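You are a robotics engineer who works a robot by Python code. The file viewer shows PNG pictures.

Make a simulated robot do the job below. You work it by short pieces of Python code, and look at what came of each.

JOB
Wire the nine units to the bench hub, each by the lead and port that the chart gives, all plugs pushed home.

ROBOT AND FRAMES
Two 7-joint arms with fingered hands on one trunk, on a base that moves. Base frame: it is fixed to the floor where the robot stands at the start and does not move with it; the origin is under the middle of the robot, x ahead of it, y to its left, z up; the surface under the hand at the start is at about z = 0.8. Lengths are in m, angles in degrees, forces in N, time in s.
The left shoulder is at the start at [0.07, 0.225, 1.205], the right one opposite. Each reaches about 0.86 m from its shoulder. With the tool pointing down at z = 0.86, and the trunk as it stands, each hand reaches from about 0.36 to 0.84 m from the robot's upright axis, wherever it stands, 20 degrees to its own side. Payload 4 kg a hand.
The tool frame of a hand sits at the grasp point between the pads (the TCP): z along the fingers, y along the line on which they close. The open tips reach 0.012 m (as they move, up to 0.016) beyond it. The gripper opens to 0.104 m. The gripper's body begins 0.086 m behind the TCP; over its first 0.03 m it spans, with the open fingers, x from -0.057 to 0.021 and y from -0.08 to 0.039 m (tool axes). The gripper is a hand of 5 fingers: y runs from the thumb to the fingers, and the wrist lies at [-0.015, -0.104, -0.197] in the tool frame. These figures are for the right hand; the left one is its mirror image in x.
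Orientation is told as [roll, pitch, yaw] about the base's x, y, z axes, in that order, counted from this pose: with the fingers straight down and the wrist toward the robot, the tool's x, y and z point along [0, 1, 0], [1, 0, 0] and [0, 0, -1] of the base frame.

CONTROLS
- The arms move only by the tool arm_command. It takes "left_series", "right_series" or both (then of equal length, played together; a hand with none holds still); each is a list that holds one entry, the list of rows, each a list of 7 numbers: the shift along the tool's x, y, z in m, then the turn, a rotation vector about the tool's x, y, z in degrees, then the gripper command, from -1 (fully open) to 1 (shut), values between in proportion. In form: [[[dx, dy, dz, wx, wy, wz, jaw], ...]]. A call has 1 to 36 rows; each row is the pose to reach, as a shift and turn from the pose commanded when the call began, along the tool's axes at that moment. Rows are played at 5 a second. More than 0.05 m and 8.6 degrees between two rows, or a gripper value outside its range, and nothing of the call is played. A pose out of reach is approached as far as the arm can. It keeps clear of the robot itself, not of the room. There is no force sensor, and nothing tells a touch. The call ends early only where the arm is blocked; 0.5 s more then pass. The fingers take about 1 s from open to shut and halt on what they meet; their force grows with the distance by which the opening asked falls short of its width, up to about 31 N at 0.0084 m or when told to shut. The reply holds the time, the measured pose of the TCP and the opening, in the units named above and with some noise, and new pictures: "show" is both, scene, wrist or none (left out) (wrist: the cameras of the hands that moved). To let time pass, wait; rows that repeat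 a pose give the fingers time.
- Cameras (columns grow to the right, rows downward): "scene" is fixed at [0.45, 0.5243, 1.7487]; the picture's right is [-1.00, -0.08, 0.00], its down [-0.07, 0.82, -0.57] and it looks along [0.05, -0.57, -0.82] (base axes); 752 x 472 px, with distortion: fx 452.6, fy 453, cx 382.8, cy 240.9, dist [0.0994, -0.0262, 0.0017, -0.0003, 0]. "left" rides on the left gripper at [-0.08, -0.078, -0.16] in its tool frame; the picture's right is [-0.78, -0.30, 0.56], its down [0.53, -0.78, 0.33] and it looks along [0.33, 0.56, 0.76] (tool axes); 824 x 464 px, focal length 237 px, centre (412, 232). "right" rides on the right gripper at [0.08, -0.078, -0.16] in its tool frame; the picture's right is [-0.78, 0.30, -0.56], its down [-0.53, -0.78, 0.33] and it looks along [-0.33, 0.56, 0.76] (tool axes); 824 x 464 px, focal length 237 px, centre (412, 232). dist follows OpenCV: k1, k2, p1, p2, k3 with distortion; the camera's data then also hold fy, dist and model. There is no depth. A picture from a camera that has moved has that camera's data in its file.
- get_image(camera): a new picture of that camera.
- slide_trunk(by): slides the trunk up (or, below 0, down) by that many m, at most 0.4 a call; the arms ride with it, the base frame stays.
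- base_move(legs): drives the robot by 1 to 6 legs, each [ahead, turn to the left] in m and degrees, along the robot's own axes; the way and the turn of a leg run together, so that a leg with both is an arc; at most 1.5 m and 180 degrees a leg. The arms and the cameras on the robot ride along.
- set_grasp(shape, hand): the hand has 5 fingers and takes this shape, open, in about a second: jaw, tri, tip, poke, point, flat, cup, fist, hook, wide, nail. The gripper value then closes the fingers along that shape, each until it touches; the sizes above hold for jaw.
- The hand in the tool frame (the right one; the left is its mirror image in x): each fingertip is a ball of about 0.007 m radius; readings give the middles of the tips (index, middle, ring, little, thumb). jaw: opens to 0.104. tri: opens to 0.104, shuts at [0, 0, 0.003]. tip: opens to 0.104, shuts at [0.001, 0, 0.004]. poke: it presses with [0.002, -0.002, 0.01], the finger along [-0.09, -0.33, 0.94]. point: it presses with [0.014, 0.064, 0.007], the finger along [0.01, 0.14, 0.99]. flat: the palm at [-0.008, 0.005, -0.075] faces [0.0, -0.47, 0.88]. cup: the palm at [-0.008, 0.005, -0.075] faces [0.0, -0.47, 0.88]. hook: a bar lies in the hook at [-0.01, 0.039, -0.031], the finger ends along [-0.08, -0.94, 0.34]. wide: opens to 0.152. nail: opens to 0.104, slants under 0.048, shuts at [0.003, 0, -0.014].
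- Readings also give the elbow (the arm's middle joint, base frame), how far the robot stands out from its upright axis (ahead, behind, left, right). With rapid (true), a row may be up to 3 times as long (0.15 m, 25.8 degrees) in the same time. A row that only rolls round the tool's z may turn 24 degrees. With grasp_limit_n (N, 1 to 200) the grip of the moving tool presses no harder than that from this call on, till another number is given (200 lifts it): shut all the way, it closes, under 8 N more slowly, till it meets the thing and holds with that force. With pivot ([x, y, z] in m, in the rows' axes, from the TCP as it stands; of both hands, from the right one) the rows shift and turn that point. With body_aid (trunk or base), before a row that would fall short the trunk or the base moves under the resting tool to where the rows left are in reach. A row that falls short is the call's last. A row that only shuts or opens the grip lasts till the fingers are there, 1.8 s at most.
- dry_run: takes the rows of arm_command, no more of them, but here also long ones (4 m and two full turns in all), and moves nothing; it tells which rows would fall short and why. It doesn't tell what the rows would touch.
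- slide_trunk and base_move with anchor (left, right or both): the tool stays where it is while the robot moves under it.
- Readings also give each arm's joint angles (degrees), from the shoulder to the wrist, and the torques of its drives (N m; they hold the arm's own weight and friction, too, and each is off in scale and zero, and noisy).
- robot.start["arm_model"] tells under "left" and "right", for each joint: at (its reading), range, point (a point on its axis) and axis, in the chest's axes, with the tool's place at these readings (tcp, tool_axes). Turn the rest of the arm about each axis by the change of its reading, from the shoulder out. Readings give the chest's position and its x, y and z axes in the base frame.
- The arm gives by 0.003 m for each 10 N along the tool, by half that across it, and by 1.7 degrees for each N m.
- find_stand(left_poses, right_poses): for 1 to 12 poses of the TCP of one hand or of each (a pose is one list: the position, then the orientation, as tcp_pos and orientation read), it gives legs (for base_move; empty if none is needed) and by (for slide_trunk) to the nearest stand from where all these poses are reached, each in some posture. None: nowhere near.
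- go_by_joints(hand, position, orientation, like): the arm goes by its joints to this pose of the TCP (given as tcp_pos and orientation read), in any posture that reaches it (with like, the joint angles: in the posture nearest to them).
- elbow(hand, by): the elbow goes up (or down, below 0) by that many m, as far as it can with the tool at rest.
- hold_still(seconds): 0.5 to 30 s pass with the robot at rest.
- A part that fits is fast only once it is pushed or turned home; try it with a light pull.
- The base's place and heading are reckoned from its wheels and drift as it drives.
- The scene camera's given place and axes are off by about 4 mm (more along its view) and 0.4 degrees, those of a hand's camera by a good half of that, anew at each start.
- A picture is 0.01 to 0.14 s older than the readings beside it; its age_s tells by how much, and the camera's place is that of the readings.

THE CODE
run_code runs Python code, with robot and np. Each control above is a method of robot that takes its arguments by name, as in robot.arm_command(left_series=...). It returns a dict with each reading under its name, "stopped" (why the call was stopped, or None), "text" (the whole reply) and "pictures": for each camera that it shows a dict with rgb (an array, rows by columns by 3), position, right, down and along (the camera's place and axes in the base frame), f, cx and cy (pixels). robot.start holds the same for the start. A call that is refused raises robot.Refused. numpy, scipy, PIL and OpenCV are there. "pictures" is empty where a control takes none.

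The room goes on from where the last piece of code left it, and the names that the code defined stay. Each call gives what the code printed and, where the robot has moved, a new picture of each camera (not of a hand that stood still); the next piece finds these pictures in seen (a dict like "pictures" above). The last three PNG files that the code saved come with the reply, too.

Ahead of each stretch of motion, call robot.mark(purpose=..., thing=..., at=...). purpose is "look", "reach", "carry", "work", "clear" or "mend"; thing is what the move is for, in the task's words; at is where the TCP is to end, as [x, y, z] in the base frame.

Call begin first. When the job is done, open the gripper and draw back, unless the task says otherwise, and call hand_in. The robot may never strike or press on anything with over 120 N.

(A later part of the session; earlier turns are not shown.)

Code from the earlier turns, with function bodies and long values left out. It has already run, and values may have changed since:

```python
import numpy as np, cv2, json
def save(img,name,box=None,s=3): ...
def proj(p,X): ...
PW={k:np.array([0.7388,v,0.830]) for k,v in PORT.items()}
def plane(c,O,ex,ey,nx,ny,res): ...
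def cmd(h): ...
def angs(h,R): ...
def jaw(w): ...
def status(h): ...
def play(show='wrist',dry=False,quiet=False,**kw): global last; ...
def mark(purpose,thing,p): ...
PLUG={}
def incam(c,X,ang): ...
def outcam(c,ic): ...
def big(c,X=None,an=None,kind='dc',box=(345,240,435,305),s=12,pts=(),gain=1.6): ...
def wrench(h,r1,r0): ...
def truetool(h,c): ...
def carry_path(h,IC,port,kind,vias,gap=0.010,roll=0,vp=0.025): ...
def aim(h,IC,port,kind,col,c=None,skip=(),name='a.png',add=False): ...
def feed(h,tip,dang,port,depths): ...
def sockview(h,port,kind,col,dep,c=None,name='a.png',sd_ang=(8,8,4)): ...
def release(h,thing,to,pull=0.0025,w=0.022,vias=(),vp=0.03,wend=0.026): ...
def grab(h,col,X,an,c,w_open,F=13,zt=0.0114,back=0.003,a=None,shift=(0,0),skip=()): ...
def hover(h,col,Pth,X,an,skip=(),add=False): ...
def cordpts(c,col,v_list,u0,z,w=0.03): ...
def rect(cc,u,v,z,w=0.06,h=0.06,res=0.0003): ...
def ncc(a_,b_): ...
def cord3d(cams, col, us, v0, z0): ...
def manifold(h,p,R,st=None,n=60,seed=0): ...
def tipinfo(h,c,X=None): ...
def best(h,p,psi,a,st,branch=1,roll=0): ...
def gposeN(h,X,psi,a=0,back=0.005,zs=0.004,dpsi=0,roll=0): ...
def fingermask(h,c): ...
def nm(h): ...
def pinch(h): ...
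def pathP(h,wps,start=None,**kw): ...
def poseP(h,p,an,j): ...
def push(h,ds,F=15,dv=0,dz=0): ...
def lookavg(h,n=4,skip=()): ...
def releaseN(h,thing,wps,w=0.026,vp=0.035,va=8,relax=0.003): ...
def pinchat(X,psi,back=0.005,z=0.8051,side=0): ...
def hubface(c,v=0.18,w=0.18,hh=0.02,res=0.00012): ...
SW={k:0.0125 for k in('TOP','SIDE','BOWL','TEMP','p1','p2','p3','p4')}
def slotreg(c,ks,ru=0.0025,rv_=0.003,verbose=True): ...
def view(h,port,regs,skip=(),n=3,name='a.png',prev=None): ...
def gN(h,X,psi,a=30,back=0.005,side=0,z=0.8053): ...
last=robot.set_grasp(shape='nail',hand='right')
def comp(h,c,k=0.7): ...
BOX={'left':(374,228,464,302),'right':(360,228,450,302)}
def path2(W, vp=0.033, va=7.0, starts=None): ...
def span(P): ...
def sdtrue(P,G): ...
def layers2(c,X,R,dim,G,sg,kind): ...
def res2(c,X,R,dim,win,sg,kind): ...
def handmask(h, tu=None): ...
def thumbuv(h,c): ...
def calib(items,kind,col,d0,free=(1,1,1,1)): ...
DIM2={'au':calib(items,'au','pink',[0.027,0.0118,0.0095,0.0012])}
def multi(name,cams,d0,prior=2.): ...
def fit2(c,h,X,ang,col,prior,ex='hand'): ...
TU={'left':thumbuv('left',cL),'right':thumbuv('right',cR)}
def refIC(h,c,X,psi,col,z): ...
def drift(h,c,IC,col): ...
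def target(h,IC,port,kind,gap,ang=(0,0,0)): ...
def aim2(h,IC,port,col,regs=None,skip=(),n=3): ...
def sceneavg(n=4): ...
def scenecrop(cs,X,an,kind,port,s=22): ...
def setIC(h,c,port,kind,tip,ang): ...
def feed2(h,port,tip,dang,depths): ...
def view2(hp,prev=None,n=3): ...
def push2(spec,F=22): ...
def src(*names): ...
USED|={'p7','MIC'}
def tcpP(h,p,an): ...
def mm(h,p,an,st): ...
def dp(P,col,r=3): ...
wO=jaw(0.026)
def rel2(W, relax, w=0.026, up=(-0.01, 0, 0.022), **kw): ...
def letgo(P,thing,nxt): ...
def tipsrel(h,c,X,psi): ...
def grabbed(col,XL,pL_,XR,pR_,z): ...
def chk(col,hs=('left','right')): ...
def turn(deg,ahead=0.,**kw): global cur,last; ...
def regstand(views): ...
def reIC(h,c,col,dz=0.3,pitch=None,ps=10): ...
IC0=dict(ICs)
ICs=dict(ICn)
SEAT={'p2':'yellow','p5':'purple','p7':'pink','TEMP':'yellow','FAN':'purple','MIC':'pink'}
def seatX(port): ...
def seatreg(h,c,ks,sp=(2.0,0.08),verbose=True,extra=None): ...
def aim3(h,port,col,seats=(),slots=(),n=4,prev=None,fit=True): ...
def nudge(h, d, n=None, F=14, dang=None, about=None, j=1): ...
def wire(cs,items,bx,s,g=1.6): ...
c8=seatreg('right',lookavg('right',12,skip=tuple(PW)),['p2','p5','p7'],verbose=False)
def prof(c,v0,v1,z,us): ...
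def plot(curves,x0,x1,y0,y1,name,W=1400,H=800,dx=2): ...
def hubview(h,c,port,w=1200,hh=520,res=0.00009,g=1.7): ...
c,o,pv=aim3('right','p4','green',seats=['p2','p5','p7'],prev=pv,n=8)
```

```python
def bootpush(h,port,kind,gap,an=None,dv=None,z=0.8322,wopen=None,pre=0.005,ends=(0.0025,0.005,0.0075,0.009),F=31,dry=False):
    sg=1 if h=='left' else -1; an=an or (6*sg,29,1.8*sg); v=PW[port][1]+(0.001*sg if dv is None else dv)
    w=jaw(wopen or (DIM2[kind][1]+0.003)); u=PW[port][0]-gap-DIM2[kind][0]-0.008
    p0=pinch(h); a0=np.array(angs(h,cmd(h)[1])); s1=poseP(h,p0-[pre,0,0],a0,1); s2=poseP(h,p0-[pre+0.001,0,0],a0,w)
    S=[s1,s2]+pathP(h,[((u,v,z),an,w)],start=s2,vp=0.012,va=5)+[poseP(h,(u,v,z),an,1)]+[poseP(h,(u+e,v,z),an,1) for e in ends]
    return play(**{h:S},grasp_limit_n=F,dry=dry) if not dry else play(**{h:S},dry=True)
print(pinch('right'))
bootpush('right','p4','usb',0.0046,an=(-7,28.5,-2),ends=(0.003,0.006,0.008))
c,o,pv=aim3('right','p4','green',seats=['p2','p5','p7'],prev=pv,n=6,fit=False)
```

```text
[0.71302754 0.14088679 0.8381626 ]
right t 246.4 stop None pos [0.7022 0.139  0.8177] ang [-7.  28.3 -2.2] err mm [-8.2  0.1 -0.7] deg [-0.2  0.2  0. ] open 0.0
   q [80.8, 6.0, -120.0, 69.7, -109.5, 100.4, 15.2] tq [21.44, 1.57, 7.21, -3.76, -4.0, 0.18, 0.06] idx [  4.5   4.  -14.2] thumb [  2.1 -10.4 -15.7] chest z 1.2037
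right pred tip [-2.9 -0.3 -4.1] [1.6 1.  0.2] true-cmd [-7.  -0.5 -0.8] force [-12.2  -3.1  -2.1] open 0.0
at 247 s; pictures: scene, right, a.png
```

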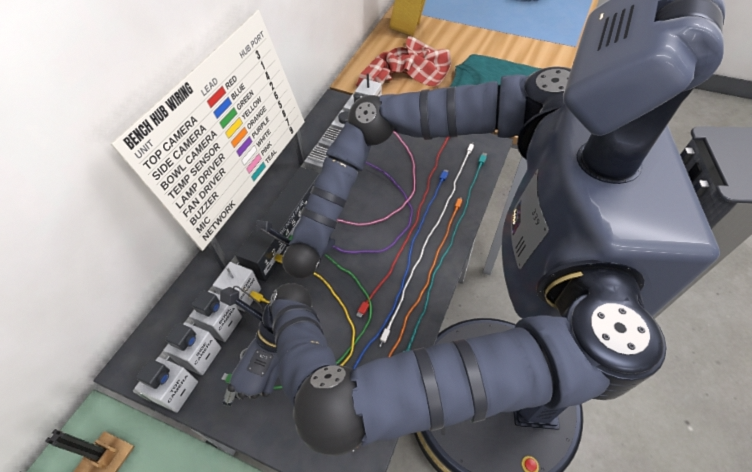

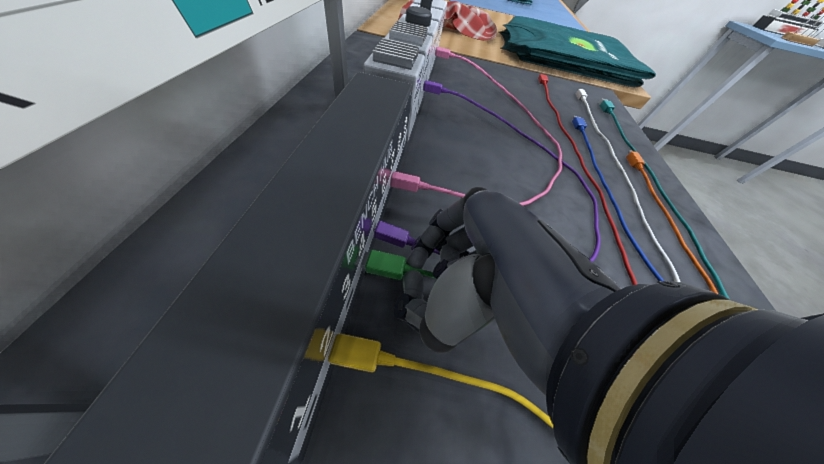

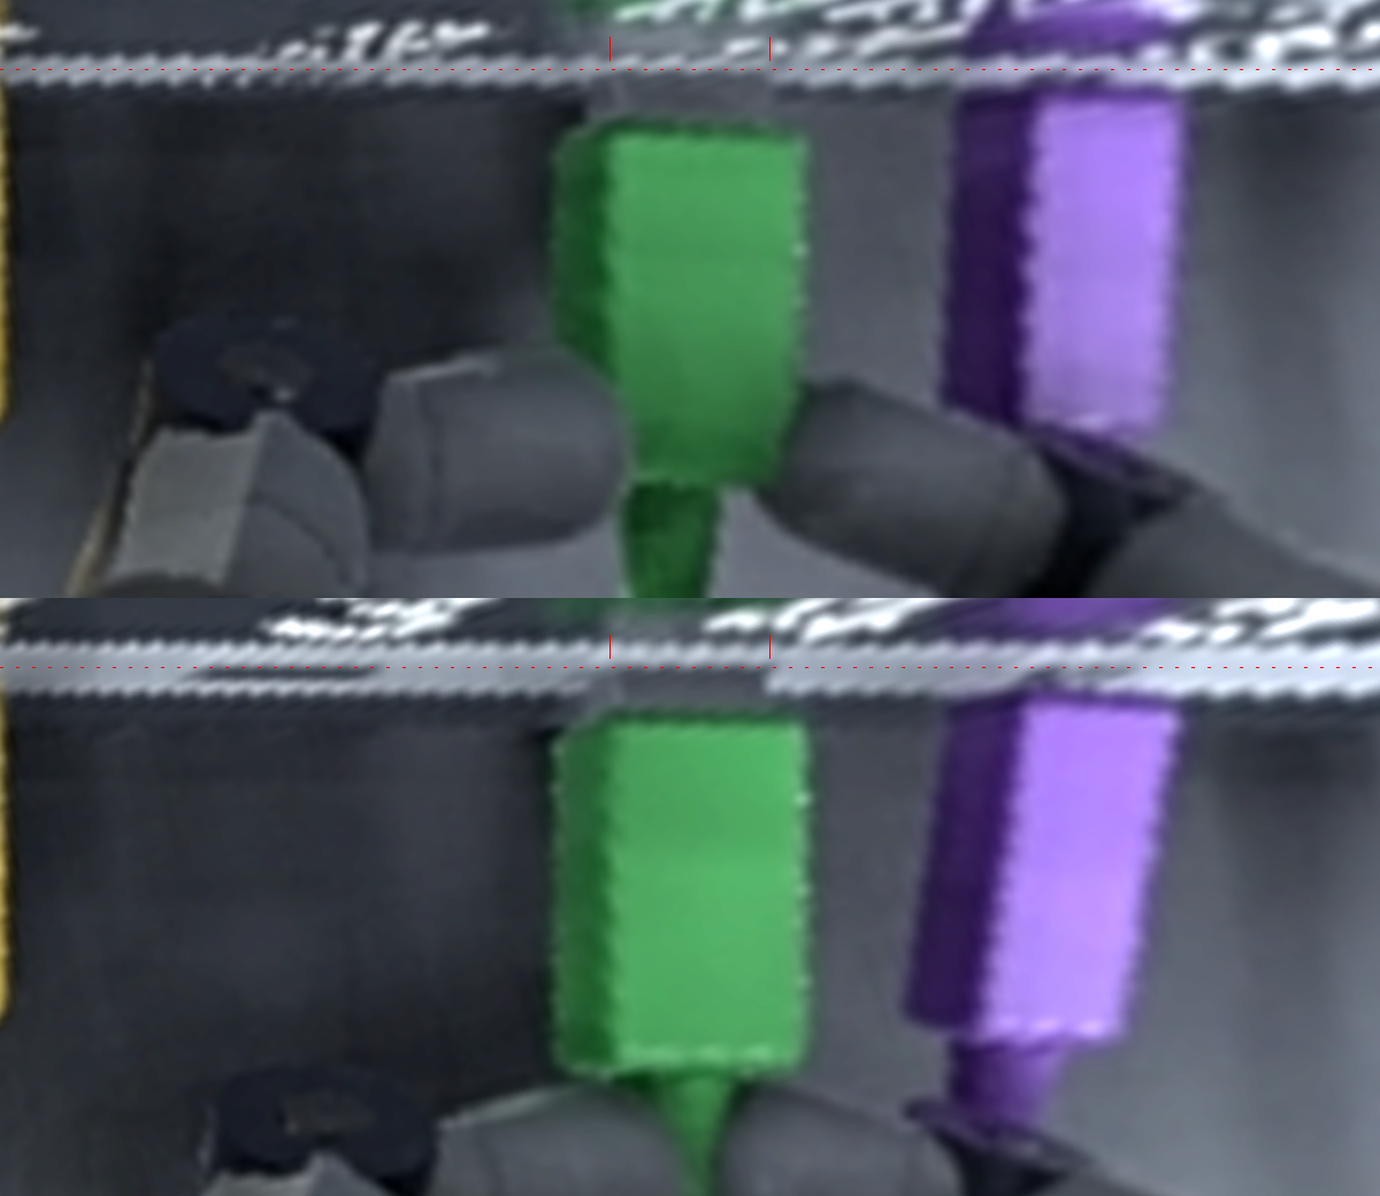

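```python
cP=c
save(big(c,box=(350,190,500,320),s=8,gain=2.0),'a.png',s=1)
X_,an_,sd,rms=fit2(c,'right',seatX('p5'),(0,0,0),'purple',[3,3,3,10,10,0.01],ex=None); print(np.round((X_-seatX('p5'))*1e3,1),np.round(an_,1),np.round(sd,1),rms)
p,Rt=truetool('right',c); print(np.round([(p+Rt@np.array(f)-PW['p4'])*1e3 for f in last['right_fingertips']],1))
cs=sceneavg(6); u=proj(cs,[PW['p5']])[0]; save(big(cs,box=(int(u[0])-35,int(u[1])-35,int(u[0])+75,int(u[1])+45),s=10,gain=1.5),'s.png',s=1)
```

```text
[-0.2  0.2 -3.5] [ 1.3 14.  -0. ] [0.1 0.4 0.5 0.6 0.7 0. ] 0.06162603660559035
[[-37.9  -5.6   1.2]
 [-67.3   6.7  31.9]
 [-85.   12.6  30.6]
 [-97.3  14.6  30. ]
 [-38.9   9.    0.8]]
at 247 s; pictures: a.png, s.png
```

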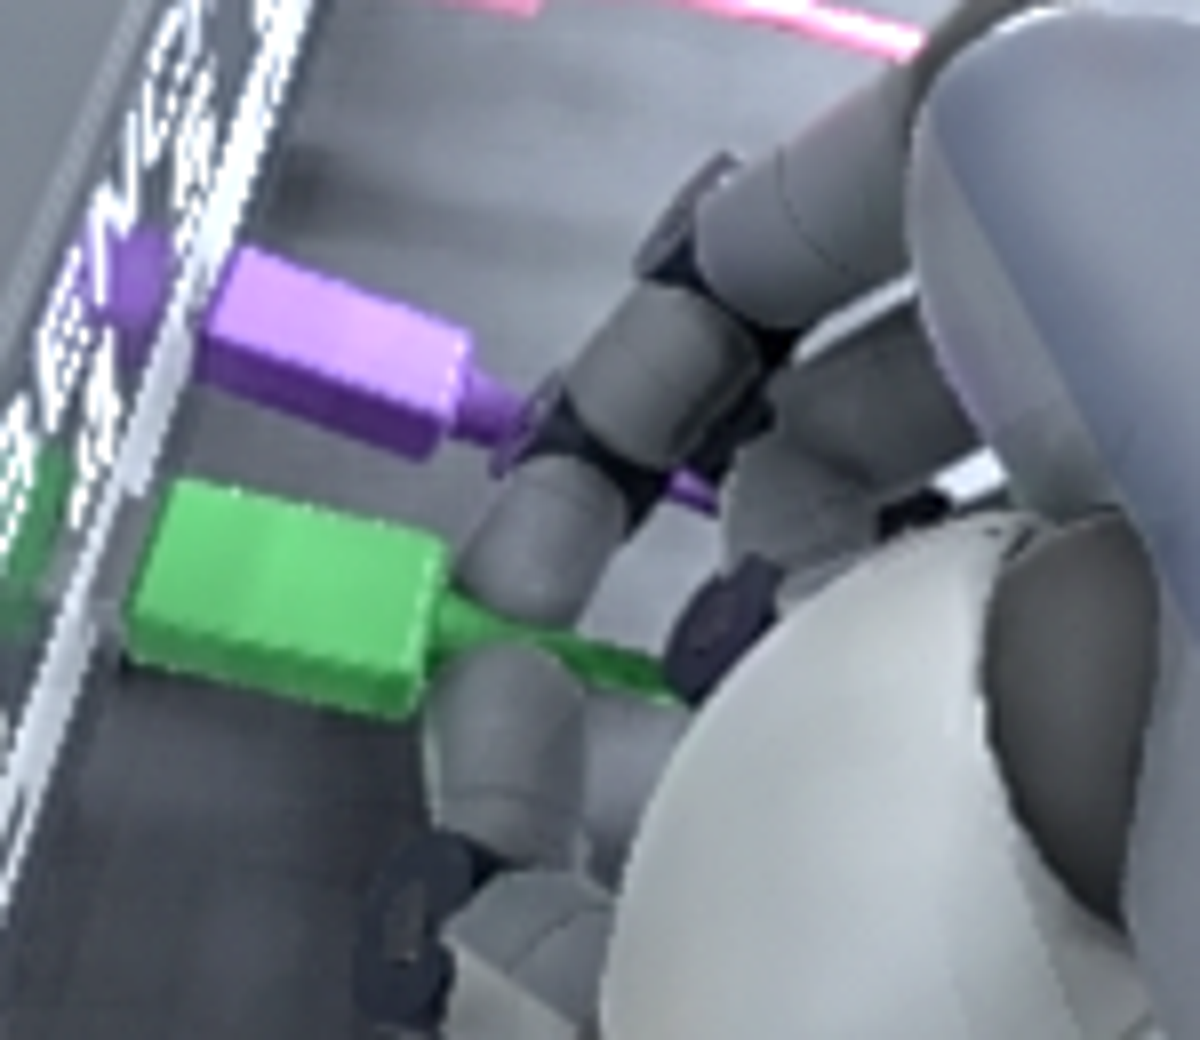

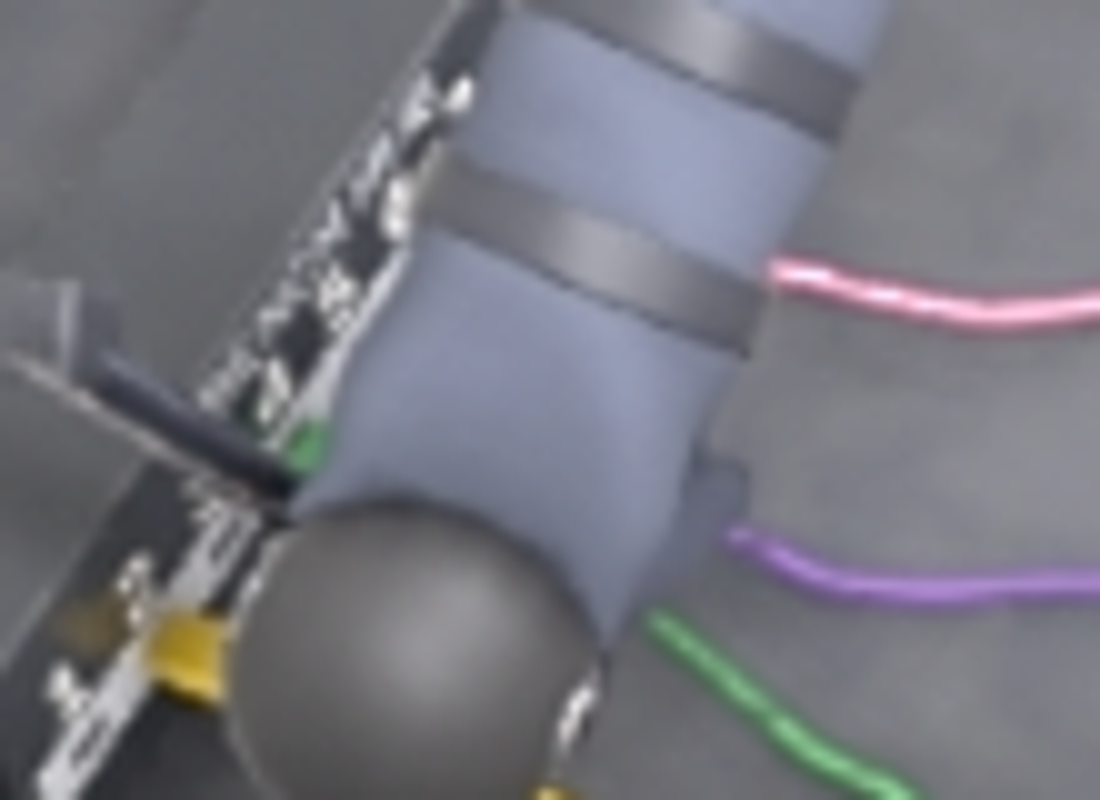

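```python
nudge('right',(5.0,0,0.8),n=3,F=31)
c,o,pv=aim3('right','p4','green',seats=['p2','p7'],prev=pv,n=6,fit=False)
X_,an_,sd,rms=fit2(c,'right',seatX('p5'),(0,0,0),'purple',[3,3,3,10,10,0.01],ex=None); print(np.round((X_-seatX('p5'))*1e3,1),np.round(an_,1),np.round(sd,1),rms)
```

```text
right pred tip [ 0.8 -0.6 -5.3] [1.5 1.  0.3] true-cmd [-8.3 -0.8 -2.8] force [-17.   -2.9  -1.1] open 0.0
[-0.3 -3.7 -7.9] [ 3.7 11.2 -0. ] [0.1 0.4 0.5 0.6 0.7 0. ] 0.0523966313132762
at 247 s; pictures: scene, right, a.png
```

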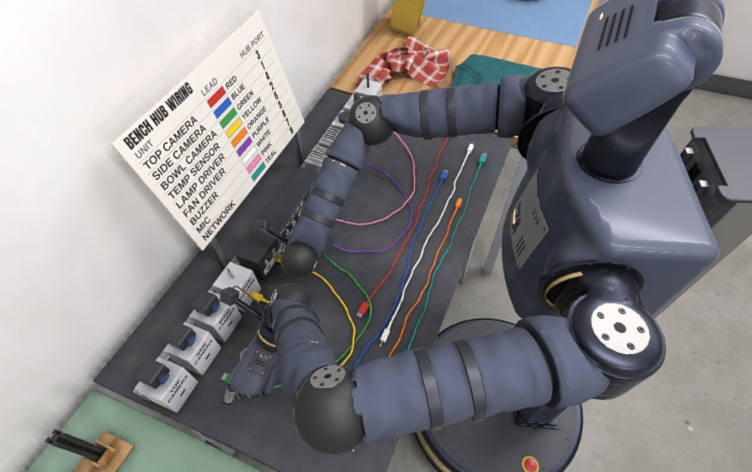

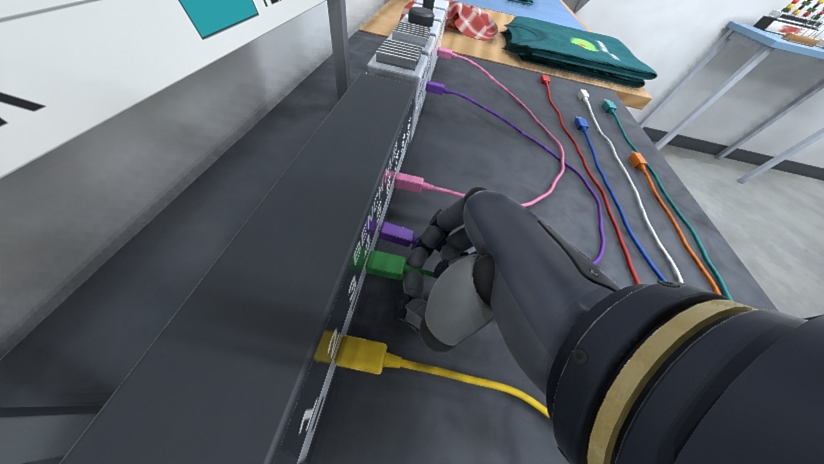

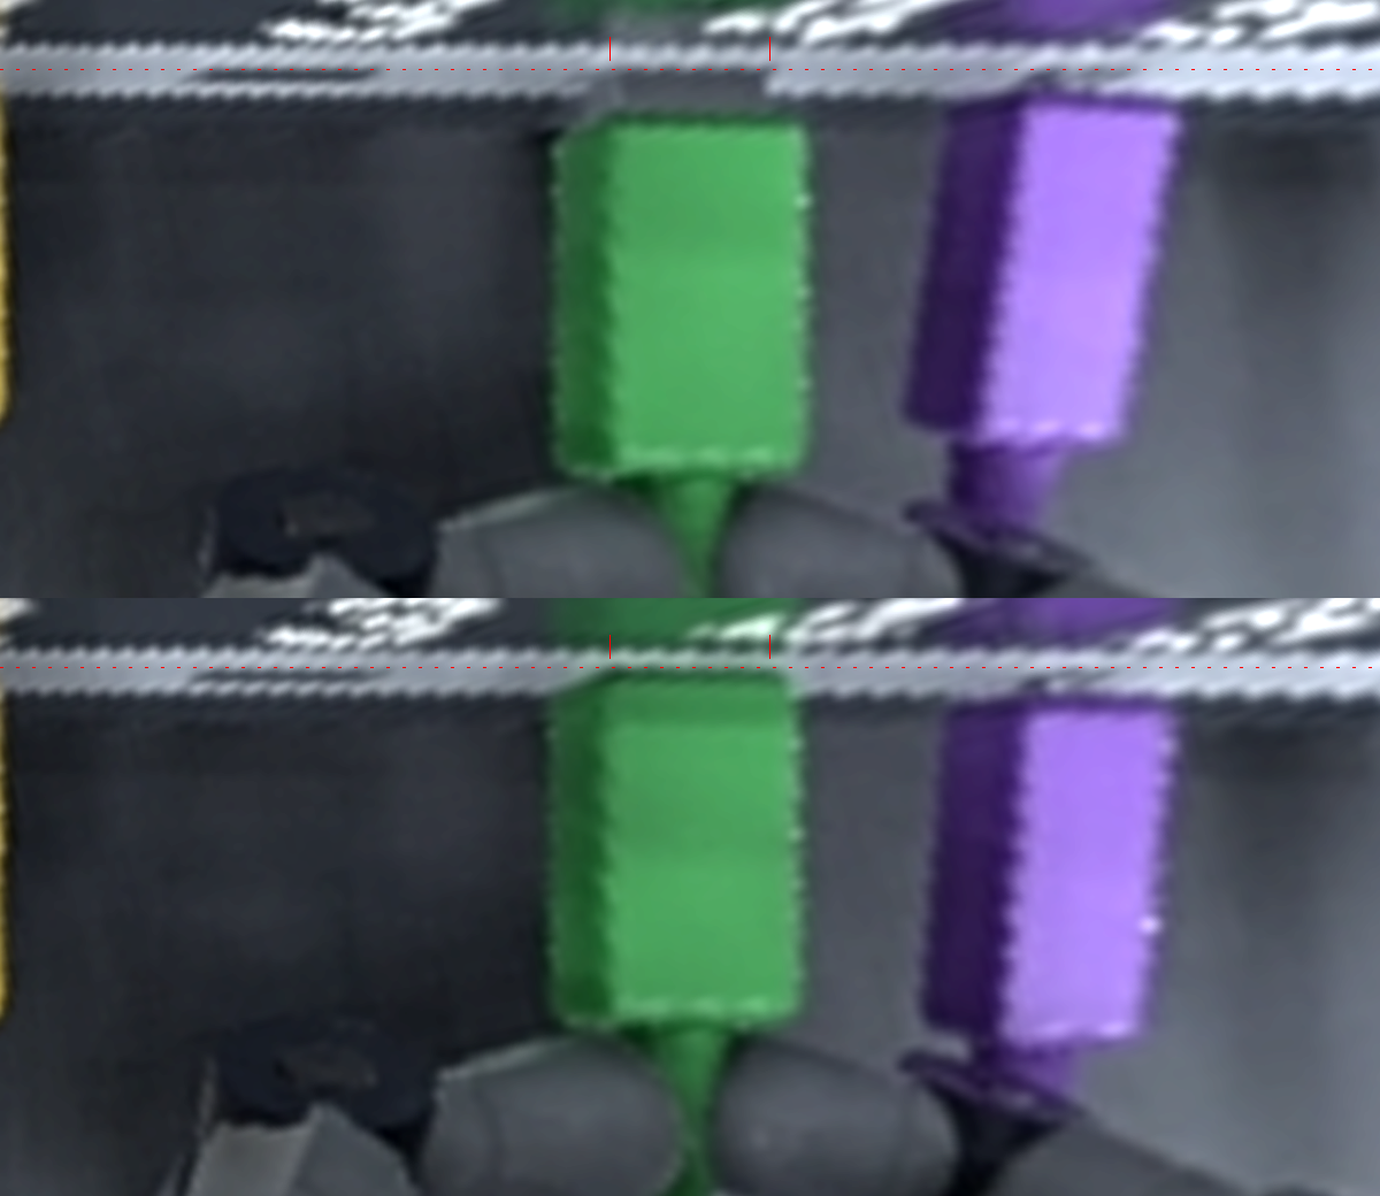

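```python
USED.add('p4'); SEAT['p4']='green'
p0=pinch('right'); a0=np.array(angs('right',cmd('right')[1])); w=jaw(0.009)
s1=poseP('right',p0-[0.008,0,0],a0,1); s2=poseP('right',p0-[0.009,0,0],a0,w)
aP=(-4,29,12)
S=[s1,s2]+pathP('right',[(p0+[-0.012,0.001,0.016],a0+[0,0,2],w),((0.6965,0.118,0.856),(-5,29,8),jaw(0.012)),((0.6965,0.1095,0.850),aP,jaw(0.012))],start=s2,vp=0.015,va=6)
d=play(right=S,dry=True)
mark('mend','purple lead, hub port 5',S[-1][0]); play(right=S,grasp_limit_n=12); TQ0=last
c=seatreg('right',lookavg('right',6,skip=tuple(PW)),['p2','p4','p7'])
X_,an_,sd,rms=fit2(c,'right',seatX('p5'),(0,0,0),'purple',[3,3,0.01,10,0.01,0.01],ex=None); print(np.round((X_-seatX('p5'))*1e3,1),np.round(an_,1),np.round(sd,1),rms)
save(hubview('right',c,'p5',w=1700,hh=620),'a.png',s=0.85); print(np.round((truetool('right',c)[0]-cmd('right')[0])*1e3,1))
```

```text
7 rows: every row is in reach
right fingertips at the last pose, as now bent (base frame): [[0.696, -0.123, 0.849], [0.666, -0.112, 0.882], [0.65, -0.102, 0.881], [0.639, -0.096, 0.88], [0.699, -0.11, 0.852]]
right t 249.6 stop None pos [0.7002 0.1117 0.8365] ang [-4.3 28.6 11.7] err mm [-1.4 -0.3 -0. ] deg [-0.3  0.4 -0.2] open 0.0126
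   q [85.7, 21.1, -117.9, 91.1, -114.9, 91.5, 22.9] tq [15.87, -0.86, 8.4, 0.41, -0.36, 0.55, -0.09] idx [  3.2  14.2 -14. ] thumb [  3.  -14.1 -15.1] chest z 1.2062
pnp ['orangeR'] drop [] [-0.86  0.24  1.28 -0.02 -0.09  0.  ] [0.65 0.46 0.63] 0.06
   p2 [1.  0.6 0. ] 0.4 0.059
   p4 [ 1.   0.5 -0. ] -0.1 0.063
   p7 [ 1.4 -0.5 -0. ] 0.9 0.085
seatreg shift [-0.9 -0.4 -1.1] [-0.02  0.02  0.04] sd [0.3 0.4 0.4] rms 0.2
[-1.3 -0.6 -0. ] [ 2.3  0.  -0. ] [0.1 0.  0.  0.2 0.  0. ] 0.09511537622605067
[-0.3 -1.4 -2.5]
at 250 s; pictures: scene, right, a.png
```

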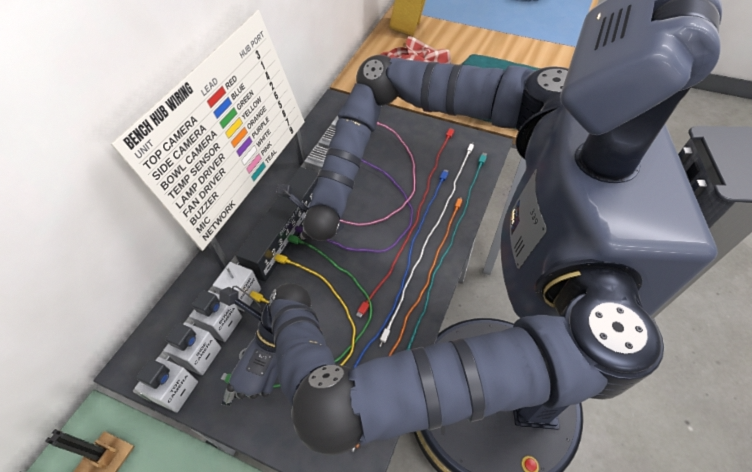

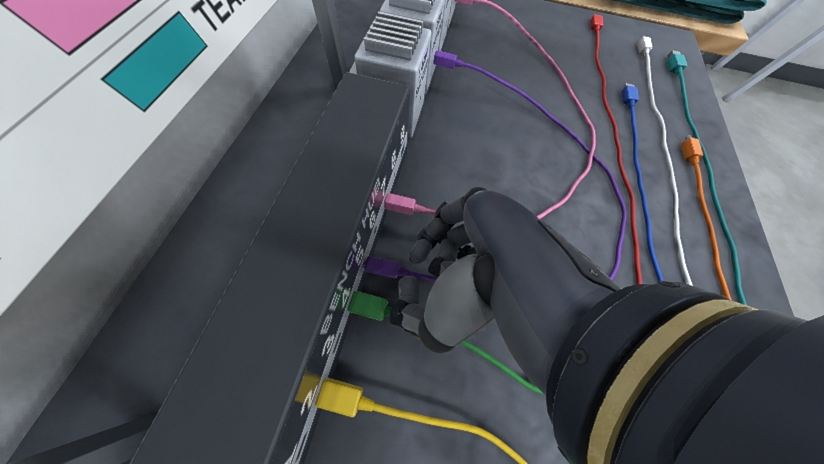

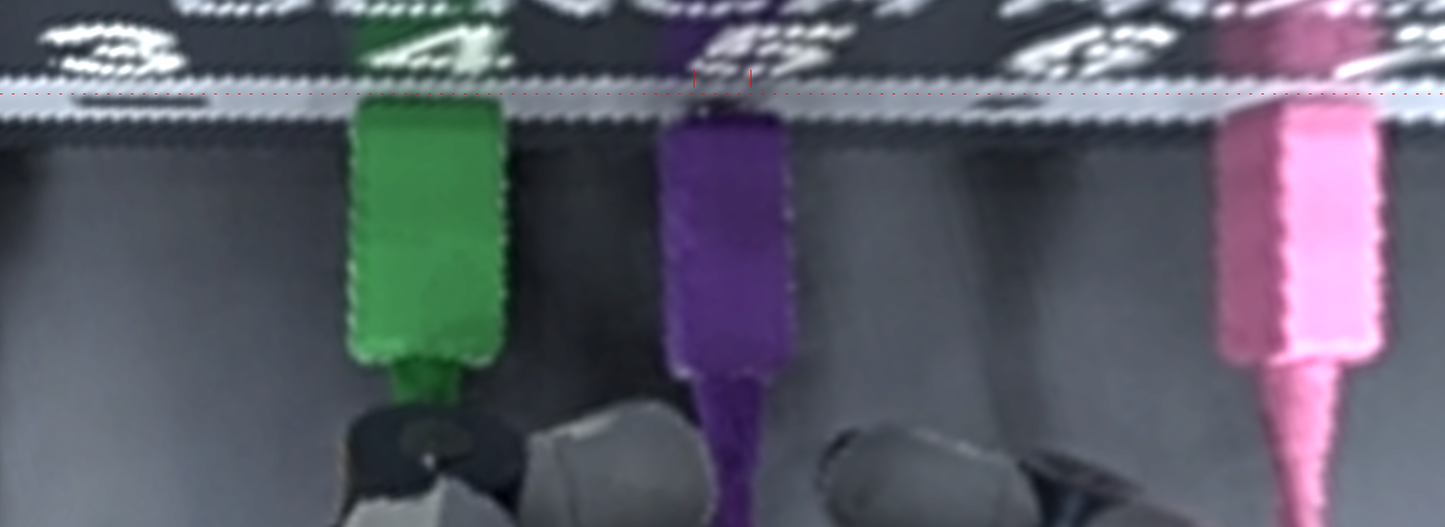

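```python
v5,z5=0.1090,0.8342
S=pathP('right',[((0.6975,v5,z5),aP,jaw(0.012))],vp=0.008)+[poseP('right',(0.6975,v5,z5),aP,1)]+[poseP('right',(u,v5,z5),aP,1) for u in(0.701,0.704,0.707,0.709)]
play(right=S,grasp_limit_n=31)
c=seatreg('right',lookavg('right',6,skip=tuple(PW)),['p2','p4','p7'])
X_,an_,sd,rms=fit2(c,'right',seatX('p5'),(0,0,0),'purple',[3,3,0.01,10,0.01,0.01],ex=None); print(np.round((X_-seatX('p5'))*1e3,1),np.round(an_,1),np.round(sd,1),rms)
save(hubview('right',c,'p5',w=1700,hh=620),'a.png',s=0.85); print(np.round((truetool('right',c)[0]-cmd('right')[0])*1e3,1),wrench('right',last,TQ0)[0])
```

```text
right t 252.9 stop None pos [0.7047 0.1108 0.8188] ang [-4.2 28.6 11.7] err mm [-9.3 -0.7 -1.9] deg [-0.3  0.4 -0.1] open 0.0001
   q [83.8, 20.2, -118.5, 87.9, -116.0, 89.6, 22.0] tq [21.94, 2.73, 9.74, -4.22, -5.11, 0.44, 0.25] idx [  4.4   5.5 -13.1] thumb [  1.5 -10.5 -15.5] chest z 1.2056
pnp ['blueR', 'orangeR'] drop [] [-0.39  0.01  0.48  0.05 -0.05  0.04] [0.57 0.46 0.53] 0.32
   p2 [-0.2 -0.3  0. ] 0.6 0.063
   p4 [ 0.  -0.7 -0. ] 1.0 0.061
   p7 [ 0.4 -1.4 -0. ] 1.1 0.087
seatreg shift [ 0.1  0.6 -1.1] [-0.01  0.02  0.07] sd [0.3 0.3 0.3] rms 0.16
[-0.1  0.5 -0. ] [-1.  0. -0.] [0.1 0.  0.  0.2 0.  0. ] 0.09191060679447594
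[-8.2 -1.2 -3.1] [-18.7  -2.7  -1. ]
at 253 s; pictures: scene, right, a.png
```

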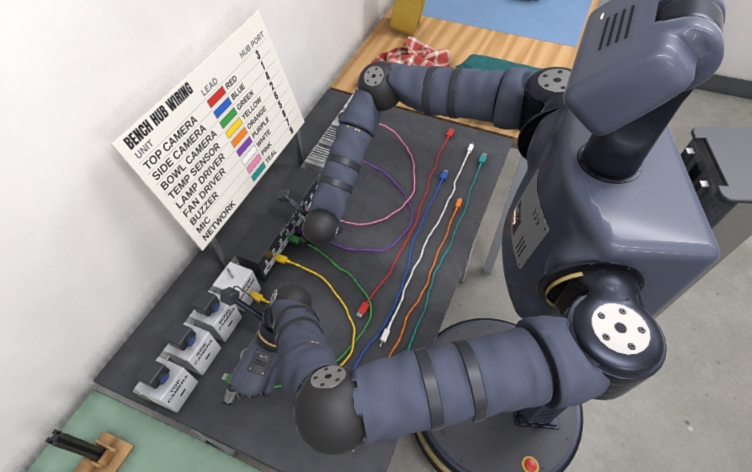

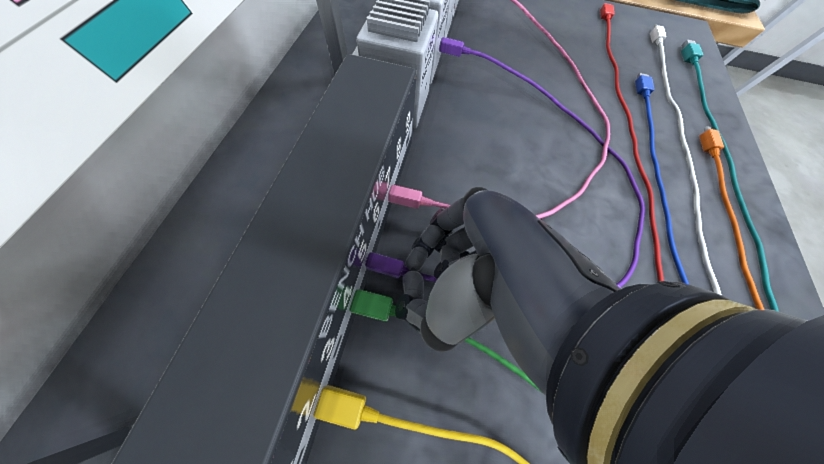

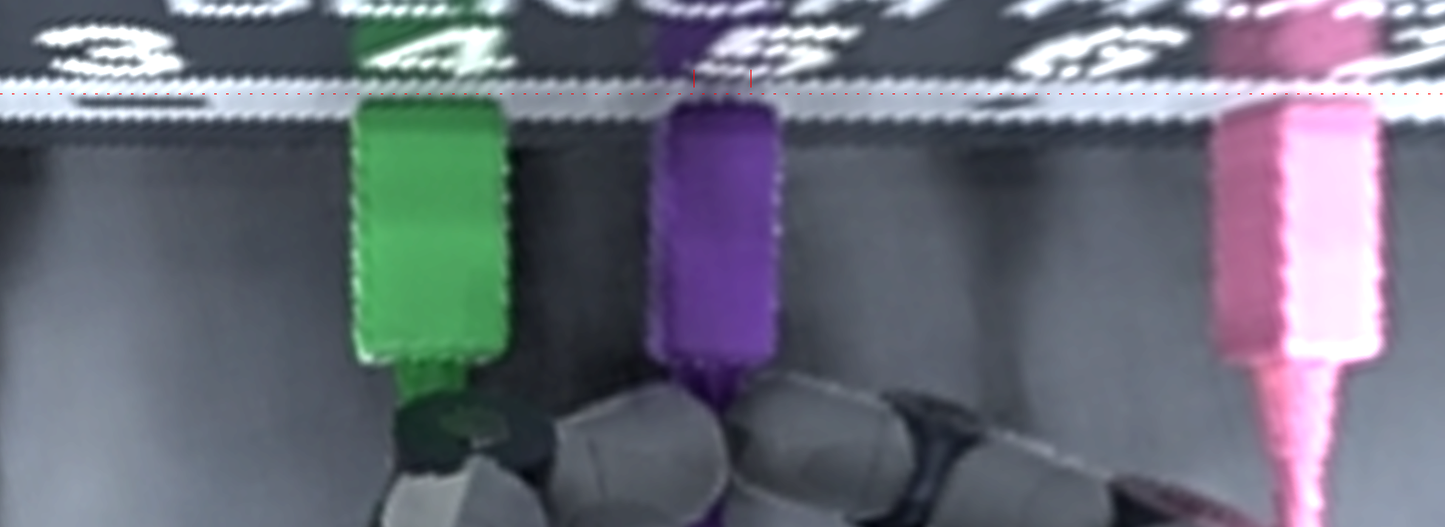

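```python
cL=lookavg('left',4,skip=()); TU['left']=thumbuv('left',cL); oL=drift('left',cL,IC0['left'],'green')
Xp,ap=outcam(cL,IC0['left']); dp_=oL[1][1][1]-ap[1]-2.0
ICs['left']=IC0['left']; ICs['left']=reIC('left',cL,'green',dz=-0.5,pitch=dp_)
tL,taL=target('left',ICs['left'],'BOWL','usb',0.010); print(np.round(tL,4),np.round(taL,1))
bR=PLUG['blueR']['X']; GR=gN('right',bR,PLUG['blueR']['psi'],back=0.0125)
p0=pinch('right'); a0=np.array(angs('right',cmd('right')[1])); w=jaw(0.009)
s1=poseP('right',p0-[0.009,0,0],a0,1); s2=poseP('right',p0-[0.010,0,0],a0,w)
SR=pathP('right',[(p0+[-0.013,0,0.022],a0,w),((0.63,0.03,0.90),(-22,29,6),wO),((0.50,-0.17,0.885),(-75,30,-2),wO),(GR[0]+[0,0.006,0.034],GR[1],wO)],start=s2,vp=0.042,va=8)
SL=pathP('left',[((0.655,0.43,0.848),(taL[0]+2,taL[1],taL[2]),1),(tL+[-0.016,0.001,0.002],taL,1),(tL,taL,1)],vp=0.018,va=5)
l0=(*cmd('left'),1); print(len(SR),len(SL)); SL=[l0]*max(5,len(SR)-len(SL))+SL
n=max(len(SL),len(SR)); print([round(float(np.linalg.norm((SL[min(i,len(SL)-1)][0]+SL[min(i,len(SL)-1)][1]@[0.015,-0.104,-0.197])-(SR[min(i,len(SR)-1)][0]+SR[min(i,len(SR)-1)][1]@[-0.015,-0.104,-0.197]))),3) for i in range(n)])
d=play(left=[l0,l0]+SL,right=[s1,s2]+SR,dry=True)
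```

```text
pnp ['BOWL', 'SIDE', 'TOP'] drop [] [ 0.7   0.34  1.06 -0.03 -0.01 -0.03] [0.25 0.26 0.24] 0.11
   shift [ 1.   0.3 -0. ] turn [ 4.  0. -0.] [0.3 0.  0. ] 0.063
   shift [ 1.1  0.4 -0.4] turn [-0.9 11.  -0. ] [0.5 0.9 0. ] 0.051
   shift [ 1.1  0.4 -0.2] turn [-0.5 10.3 -3.6] [0.4 0.9 1. ] 0.05
left shift [ 1.1  0.5 -0.5] turn [ 0.  9. -0.] 0.051
[0.6967 0.391  0.8365] [ 6.1 20.6  2.9]
15 9
[0.187, 0.191, 0.204, 0.222, 0.238, 0.258, 0.272, 0.283, 0.294, 0.308, 0.323, 0.336, 0.354, 0.374, 0.385]
17 rows: every row is in reach
left fingertips at the last pose, as now bent (base frame): [[0.79, 0.158, 0.835], [0.759, 0.149, 0.874], [0.741, 0.152, 0.874], [0.728, 0.152, 0.874], [0.782, 0.133, 0.835]]
right fingertips at the last pose, as now bent (base frame): [[0.362, -0.347, 0.839], [0.384, -0.319, 0.871], [0.393, -0.304, 0.868], [0.398, -0.292, 0.867], [0.378, -0.349, 0.839]]
at 253 s; pictures: scene
```

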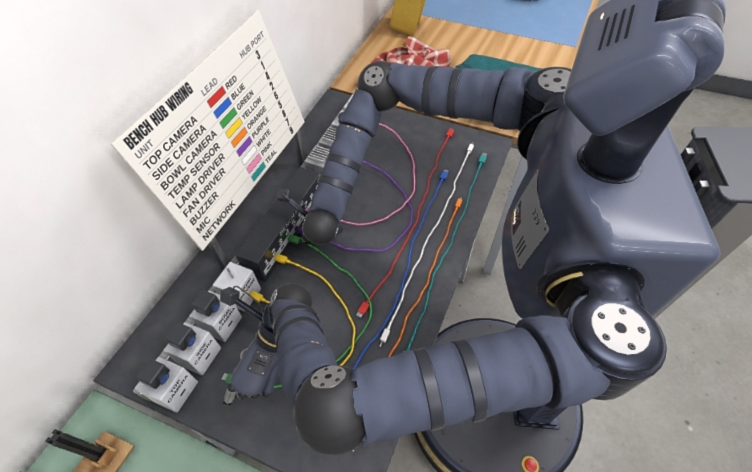

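```python
pT=np.array([0.660,0.392,0.8056]); aT=(6,30,2)
SL=pathP('left',[((0.650,0.43,0.846),(8,28,2),1),(pT+[0,0.001,0.012],aT,1),(pT,aT,1)],vp=0.018,va=5); SL=[l0]*max(5,len(SR)-len(SL))+SL
mark('clear','purple lead',s2[0]); play(right=[s1,s2],grasp_limit_n=12,show='none',quiet=True)
mark('carry','green lead, BOWL CAMERA',SL[-1][0]); play(left=SL,right=SR,grasp_limit_n=12)
cL=lookavg('left',4); TU['left']=thumbuv('left',cL); Xp,ap=outcam(cL,ICs['left']); print('pred',np.round(Xp,4),np.round(ap,1))
IC0['left']=ICs['left']=refIC('left',cL,Xp,ap[0],'green',0.8051); oRef=drift('left',cL,ICs['left'],'green'); Xp,ap=outcam(cL,ICs['left']); tipsrel('left',cL,Xp,ap[0])
save(np.vstack([big(cL,box=BOX['left'],s=8),big(cL,Xp,ap,'usb',box=BOX['left'],s=8)]),'a.png',s=1)
```

```text
left t 257.4 stop None pos [0.6642 0.3908 0.7946] ang [ 6.  30.   2.1] err mm [-0.9 -2.2  2.7] deg [0.1 0.  0. ] open 0.0098
   q [79.8, 6.9, -123.4, 77.1, -134.2, 84.1, -3.5] tq [15.96, 1.12, 5.59, 1.09, -0.24, 0.22, -0.2] idx [ -4.4  11.  -12.7] thumb [ -3.6 -14.  -15. ] chest z 1.205
right t 257.4 stop None pos [ 0.455  -0.2136  0.8238] ang [-93.   30.   -1.9] err mm [-2.3  1.8 -1.8] deg [-0.  -0.1 -0.1] open 0.0254
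   q [83.5, 69.2, -126.7, 113.2, -82.7, 91.8, 74.5] tq [8.41, 0.72, 6.39, 2.51, 0.75, 0.66, -0.06] idx [  2.4  20.8 -13.8] thumb [  3.5 -20.5 -14.9] chest z 1.205
pnp ['BOWL', 'SIDE', 'TOP', 'orangeL'] drop [] [ 0.34 -0.41  0.01 -0.04 -0.03 -0.02] [0.26 0.21 0.22] 0.14
pred [0.6684 0.3892 0.8045] [-0.5  9.4  0.1]
left [0.6677 0.3898 0.8051] 2.0 0.057 in tool [-7.9 -1.8 -7.6]
   shift [0. 0. 0.] turn [ 0.  0. -0.] [0.2 0.  0. ] 0.057
   shift [ 0.1 -0.2  0.3] turn [-2.3  5.5 -0. ] [0.4 0.7 0. ] 0.052
   shift [ 0.1 -0.2  0.3] turn [-2.2  5.5 -0.5] [0.4 0.7 1. ] 0.052
left index [-6.5 12.3  3.2] thumb [ -6.6 -12.8   3.9] force [-0.7  0.1  6.5]
at 257 s; pictures: scene, right, left, a.png
```

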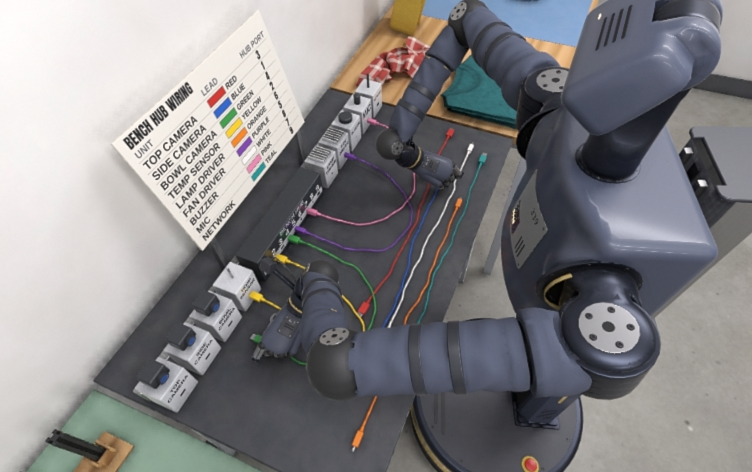

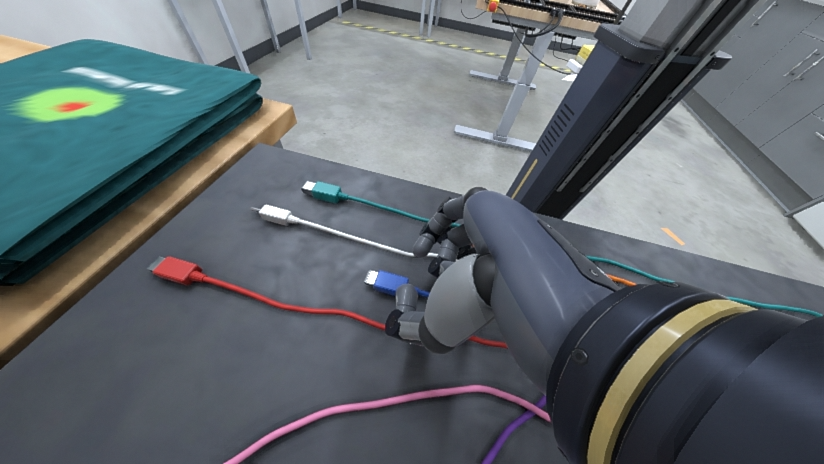

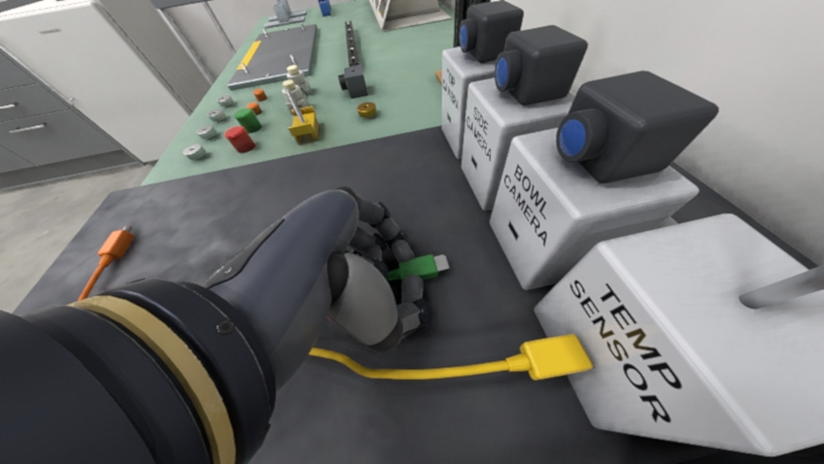

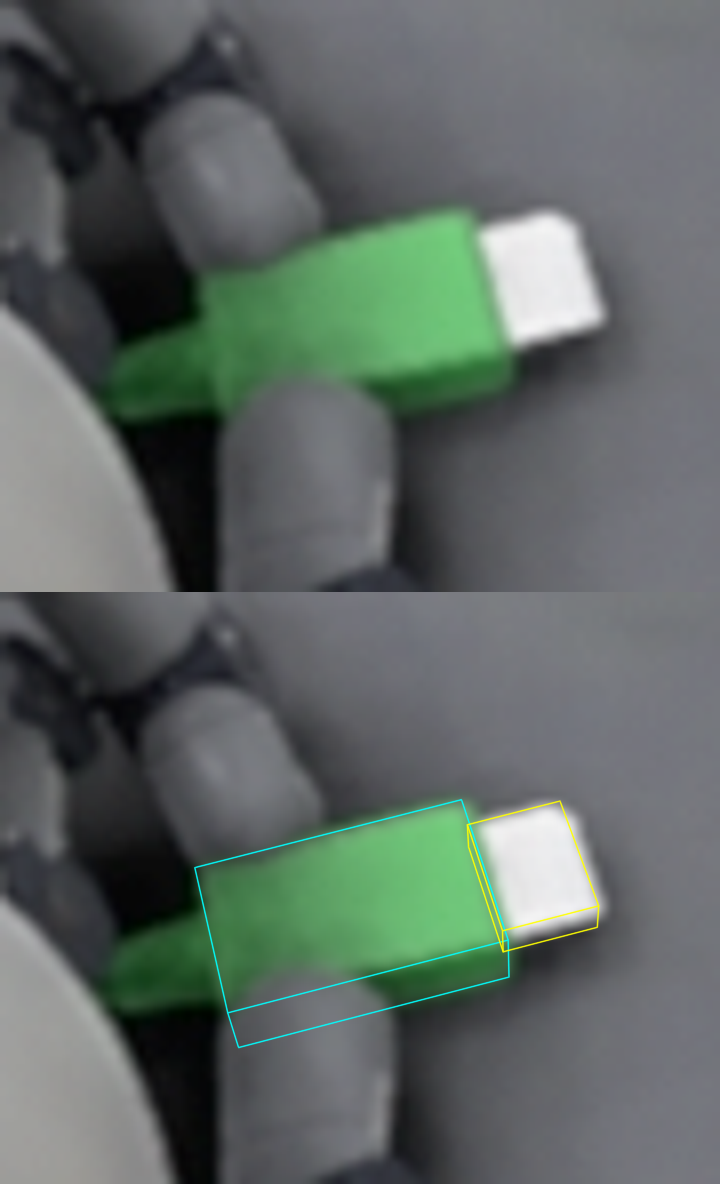

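```python
p0,R0=cmd('left'); p1=p0+[-0.001,0.0005,0]
play(left=[(p1,R0,jaw(0.020)),(p1,R0,1),(p1,R0,1)],grasp_limit_n=12,quiet=True)
cL=lookavg('left',6); TU['left']=thumbuv('left',cL)
IC0['left']=ICs['left']=refIC('left',cL,Xp,ap[0],'green',0.8051); oRef=drift('left',cL,ICs['left'],'green'); Xp,ap=outcam(cL,ICs['left']); tipsrel('left',cL,Xp,ap[0]); print(last['left_opening'])
save(np.vstack([big(cL,box=BOX['left'],s=8),big(cL,Xp,ap,'usb',box=BOX['left'],s=8)]),'a.png',s=1)
```

```text
pnp ['BOWL', 'SIDE', 'TOP', 'orangeL'] drop [] [ 1.21 -0.34 -0.28 -0.06 -0.02 -0.02] [0.27 0.22 0.22] 0.16
left [0.6673 0.39   0.8051] 4.2 0.047 in tool [-7.8 -1.4 -8. ]
   shift [-0.  0. -0.] turn [ 0.  0. -0.] [0.2 0.  0. ] 0.047
   shift [ 0.1 -0.1  0. ] turn [-1.4  3.3 -0. ] [0.4 0.8 0. ] 0.046
   shift [ 0.1 -0.   0.1] turn [-1.5  3.1 -2.6] [0.4 0.7 0.9] 0.045
left index [-7.  13.2  3.5] thumb [ -6.7 -12.9   3.5] force [0.7 0.1 4.8]
0.0104
at 259 s; pictures: scene, a.png
```

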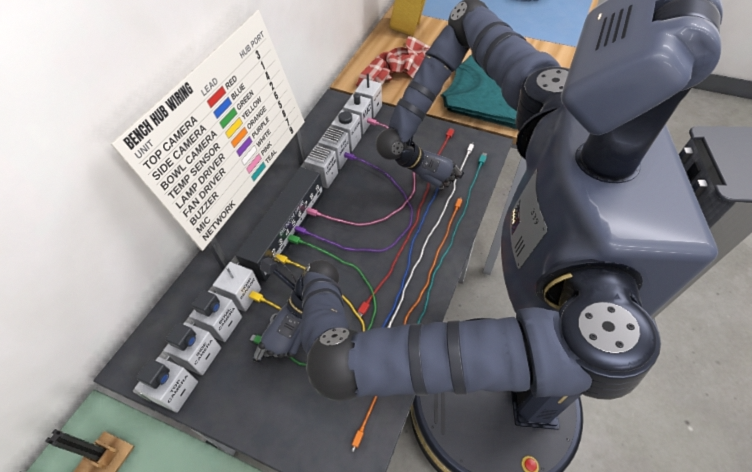

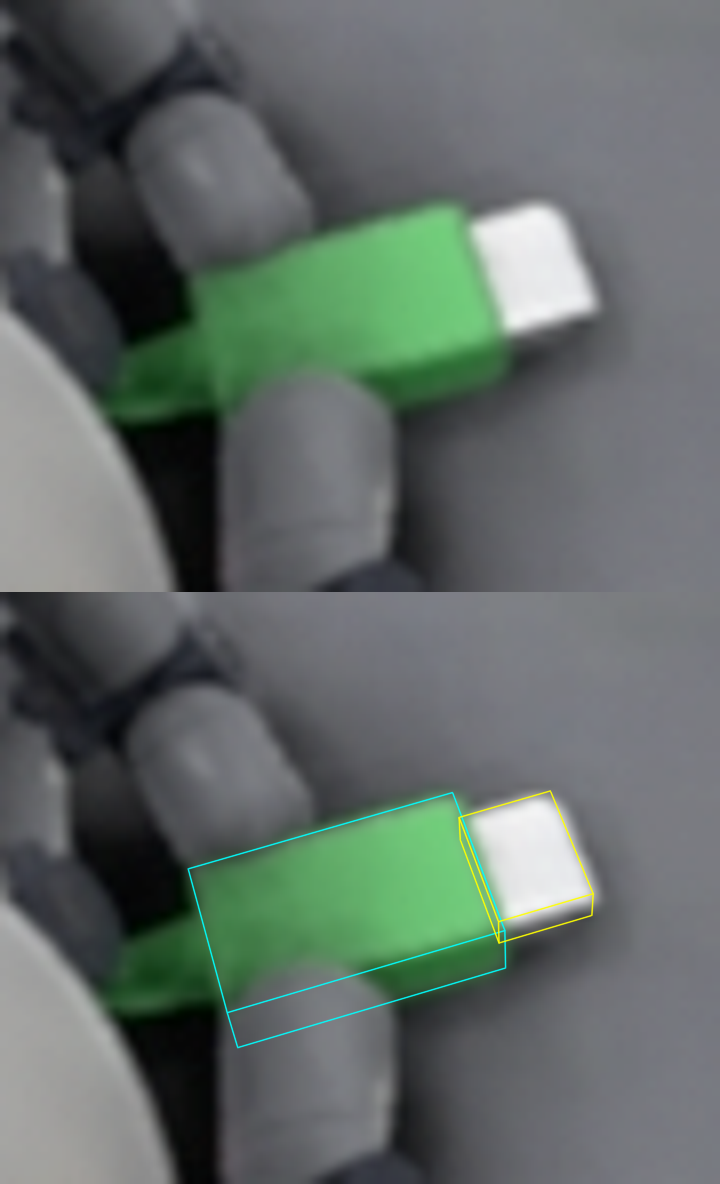

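```python
BIAS={'left':oRef[1][1]-ap}
tL,taL=target('left',ICs['left'],'BOWL','usb',0.005); print(np.round(tL,4),np.round(taL,1))
pl=pinch('left'); aL=tuple(angs('left',cmd('left')[1]))
S=pathP('left',[(pl+[0.003,0,0.016],aL,1),(tL+[-0.014,0.0005,0.001],taL,1),(tL+[0,0.0005,0.001],taL,1)],vp=0.014,va=5)
mark('carry','green lead, BOWL CAMERA',S[-1][0]); play(left=S,grasp_limit_n=14); TQ0=last
c,o,pv=aim3('left','BOWL','green',slots=['BOWL','SIDE'],n=6); slotreg(c,['BOWL','SIDE','TOP'])
cs=sceneavg(8); u=proj(cs,[o[0][0]])[0]; bx=(int(u[0])-22,int(u[1])-20,int(u[0])+18,int(u[1])+20); Xp,ap=outcam(c,ICs['left'])
save(np.hstack([big(cs,box=bx,s=16,gain=1.2),wire(cs,[(Xp,ap,'usb')],bx,16,g=1.2)]),'s.png',s=1)
```

```text
[0.7021 0.3907 0.8341] [ 1.8 30.2  2.1]
left t 260.4 stop None pos [0.7068 0.3911 0.8225] ang [ 1.7 30.   2.2] err mm [-0.5 -0.8  1.1] deg [ 0.1  0.2 -0.1] open 0.0093
   q [82.5, 5.6, -122.1, 72.0, -133.2, 79.8, -11.5] tq [18.97, 0.48, 6.31, 0.09, -0.9, 0.64, -0.02] idx [ -3.6  12.1 -13.9] thumb [ -2.3 -14.9 -15.1] chest z 1.2055
slots {'BOWL': (np.float64(-0.9), np.float64(-0.0), 42), 'SIDE': (np.float64(-0.9), np.float64(0.4), 36)} -> [-0.9  0.3  0. ]
left pred tip [-6.  -0.8  1.8] [-0.  -0.   0.1] true-cmd [-1.  -1.3  0.8] force [0. 0. 0.] open 0.0093
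   shift [-0.3 -1.2 -0. ] turn [-1.7  0.  -0. ] [0.3 0.  0. ] 0.053
   shift [-0.1 -1.1 -0.1] turn [-3.9  5.1 -0. ] [0.4 0.8 0. ] 0.049
   shift [-0.1 -1.1 -0.1] turn [-3.9  5.  -1.3] [0.4 0.8 1.3] 0.049
   tip [-6.2 -2.6  1.8] [-1.7 -0.   0.1]
   tip [-6.2 -3.5  3.7] [-3.9  5.   0.1]
slots {'BOWL': (np.float64(-0.0), np.float64(-0.3), 42), 'SIDE': (np.float64(-0.0), np.float64(0.1), 36), 'TOP': (np.float64(-0.2), np.float64(-3.0), 19)} -> [-0.  -0.6  0. ]
at 260 s; pictures: scene, left, a.png, s.png
```

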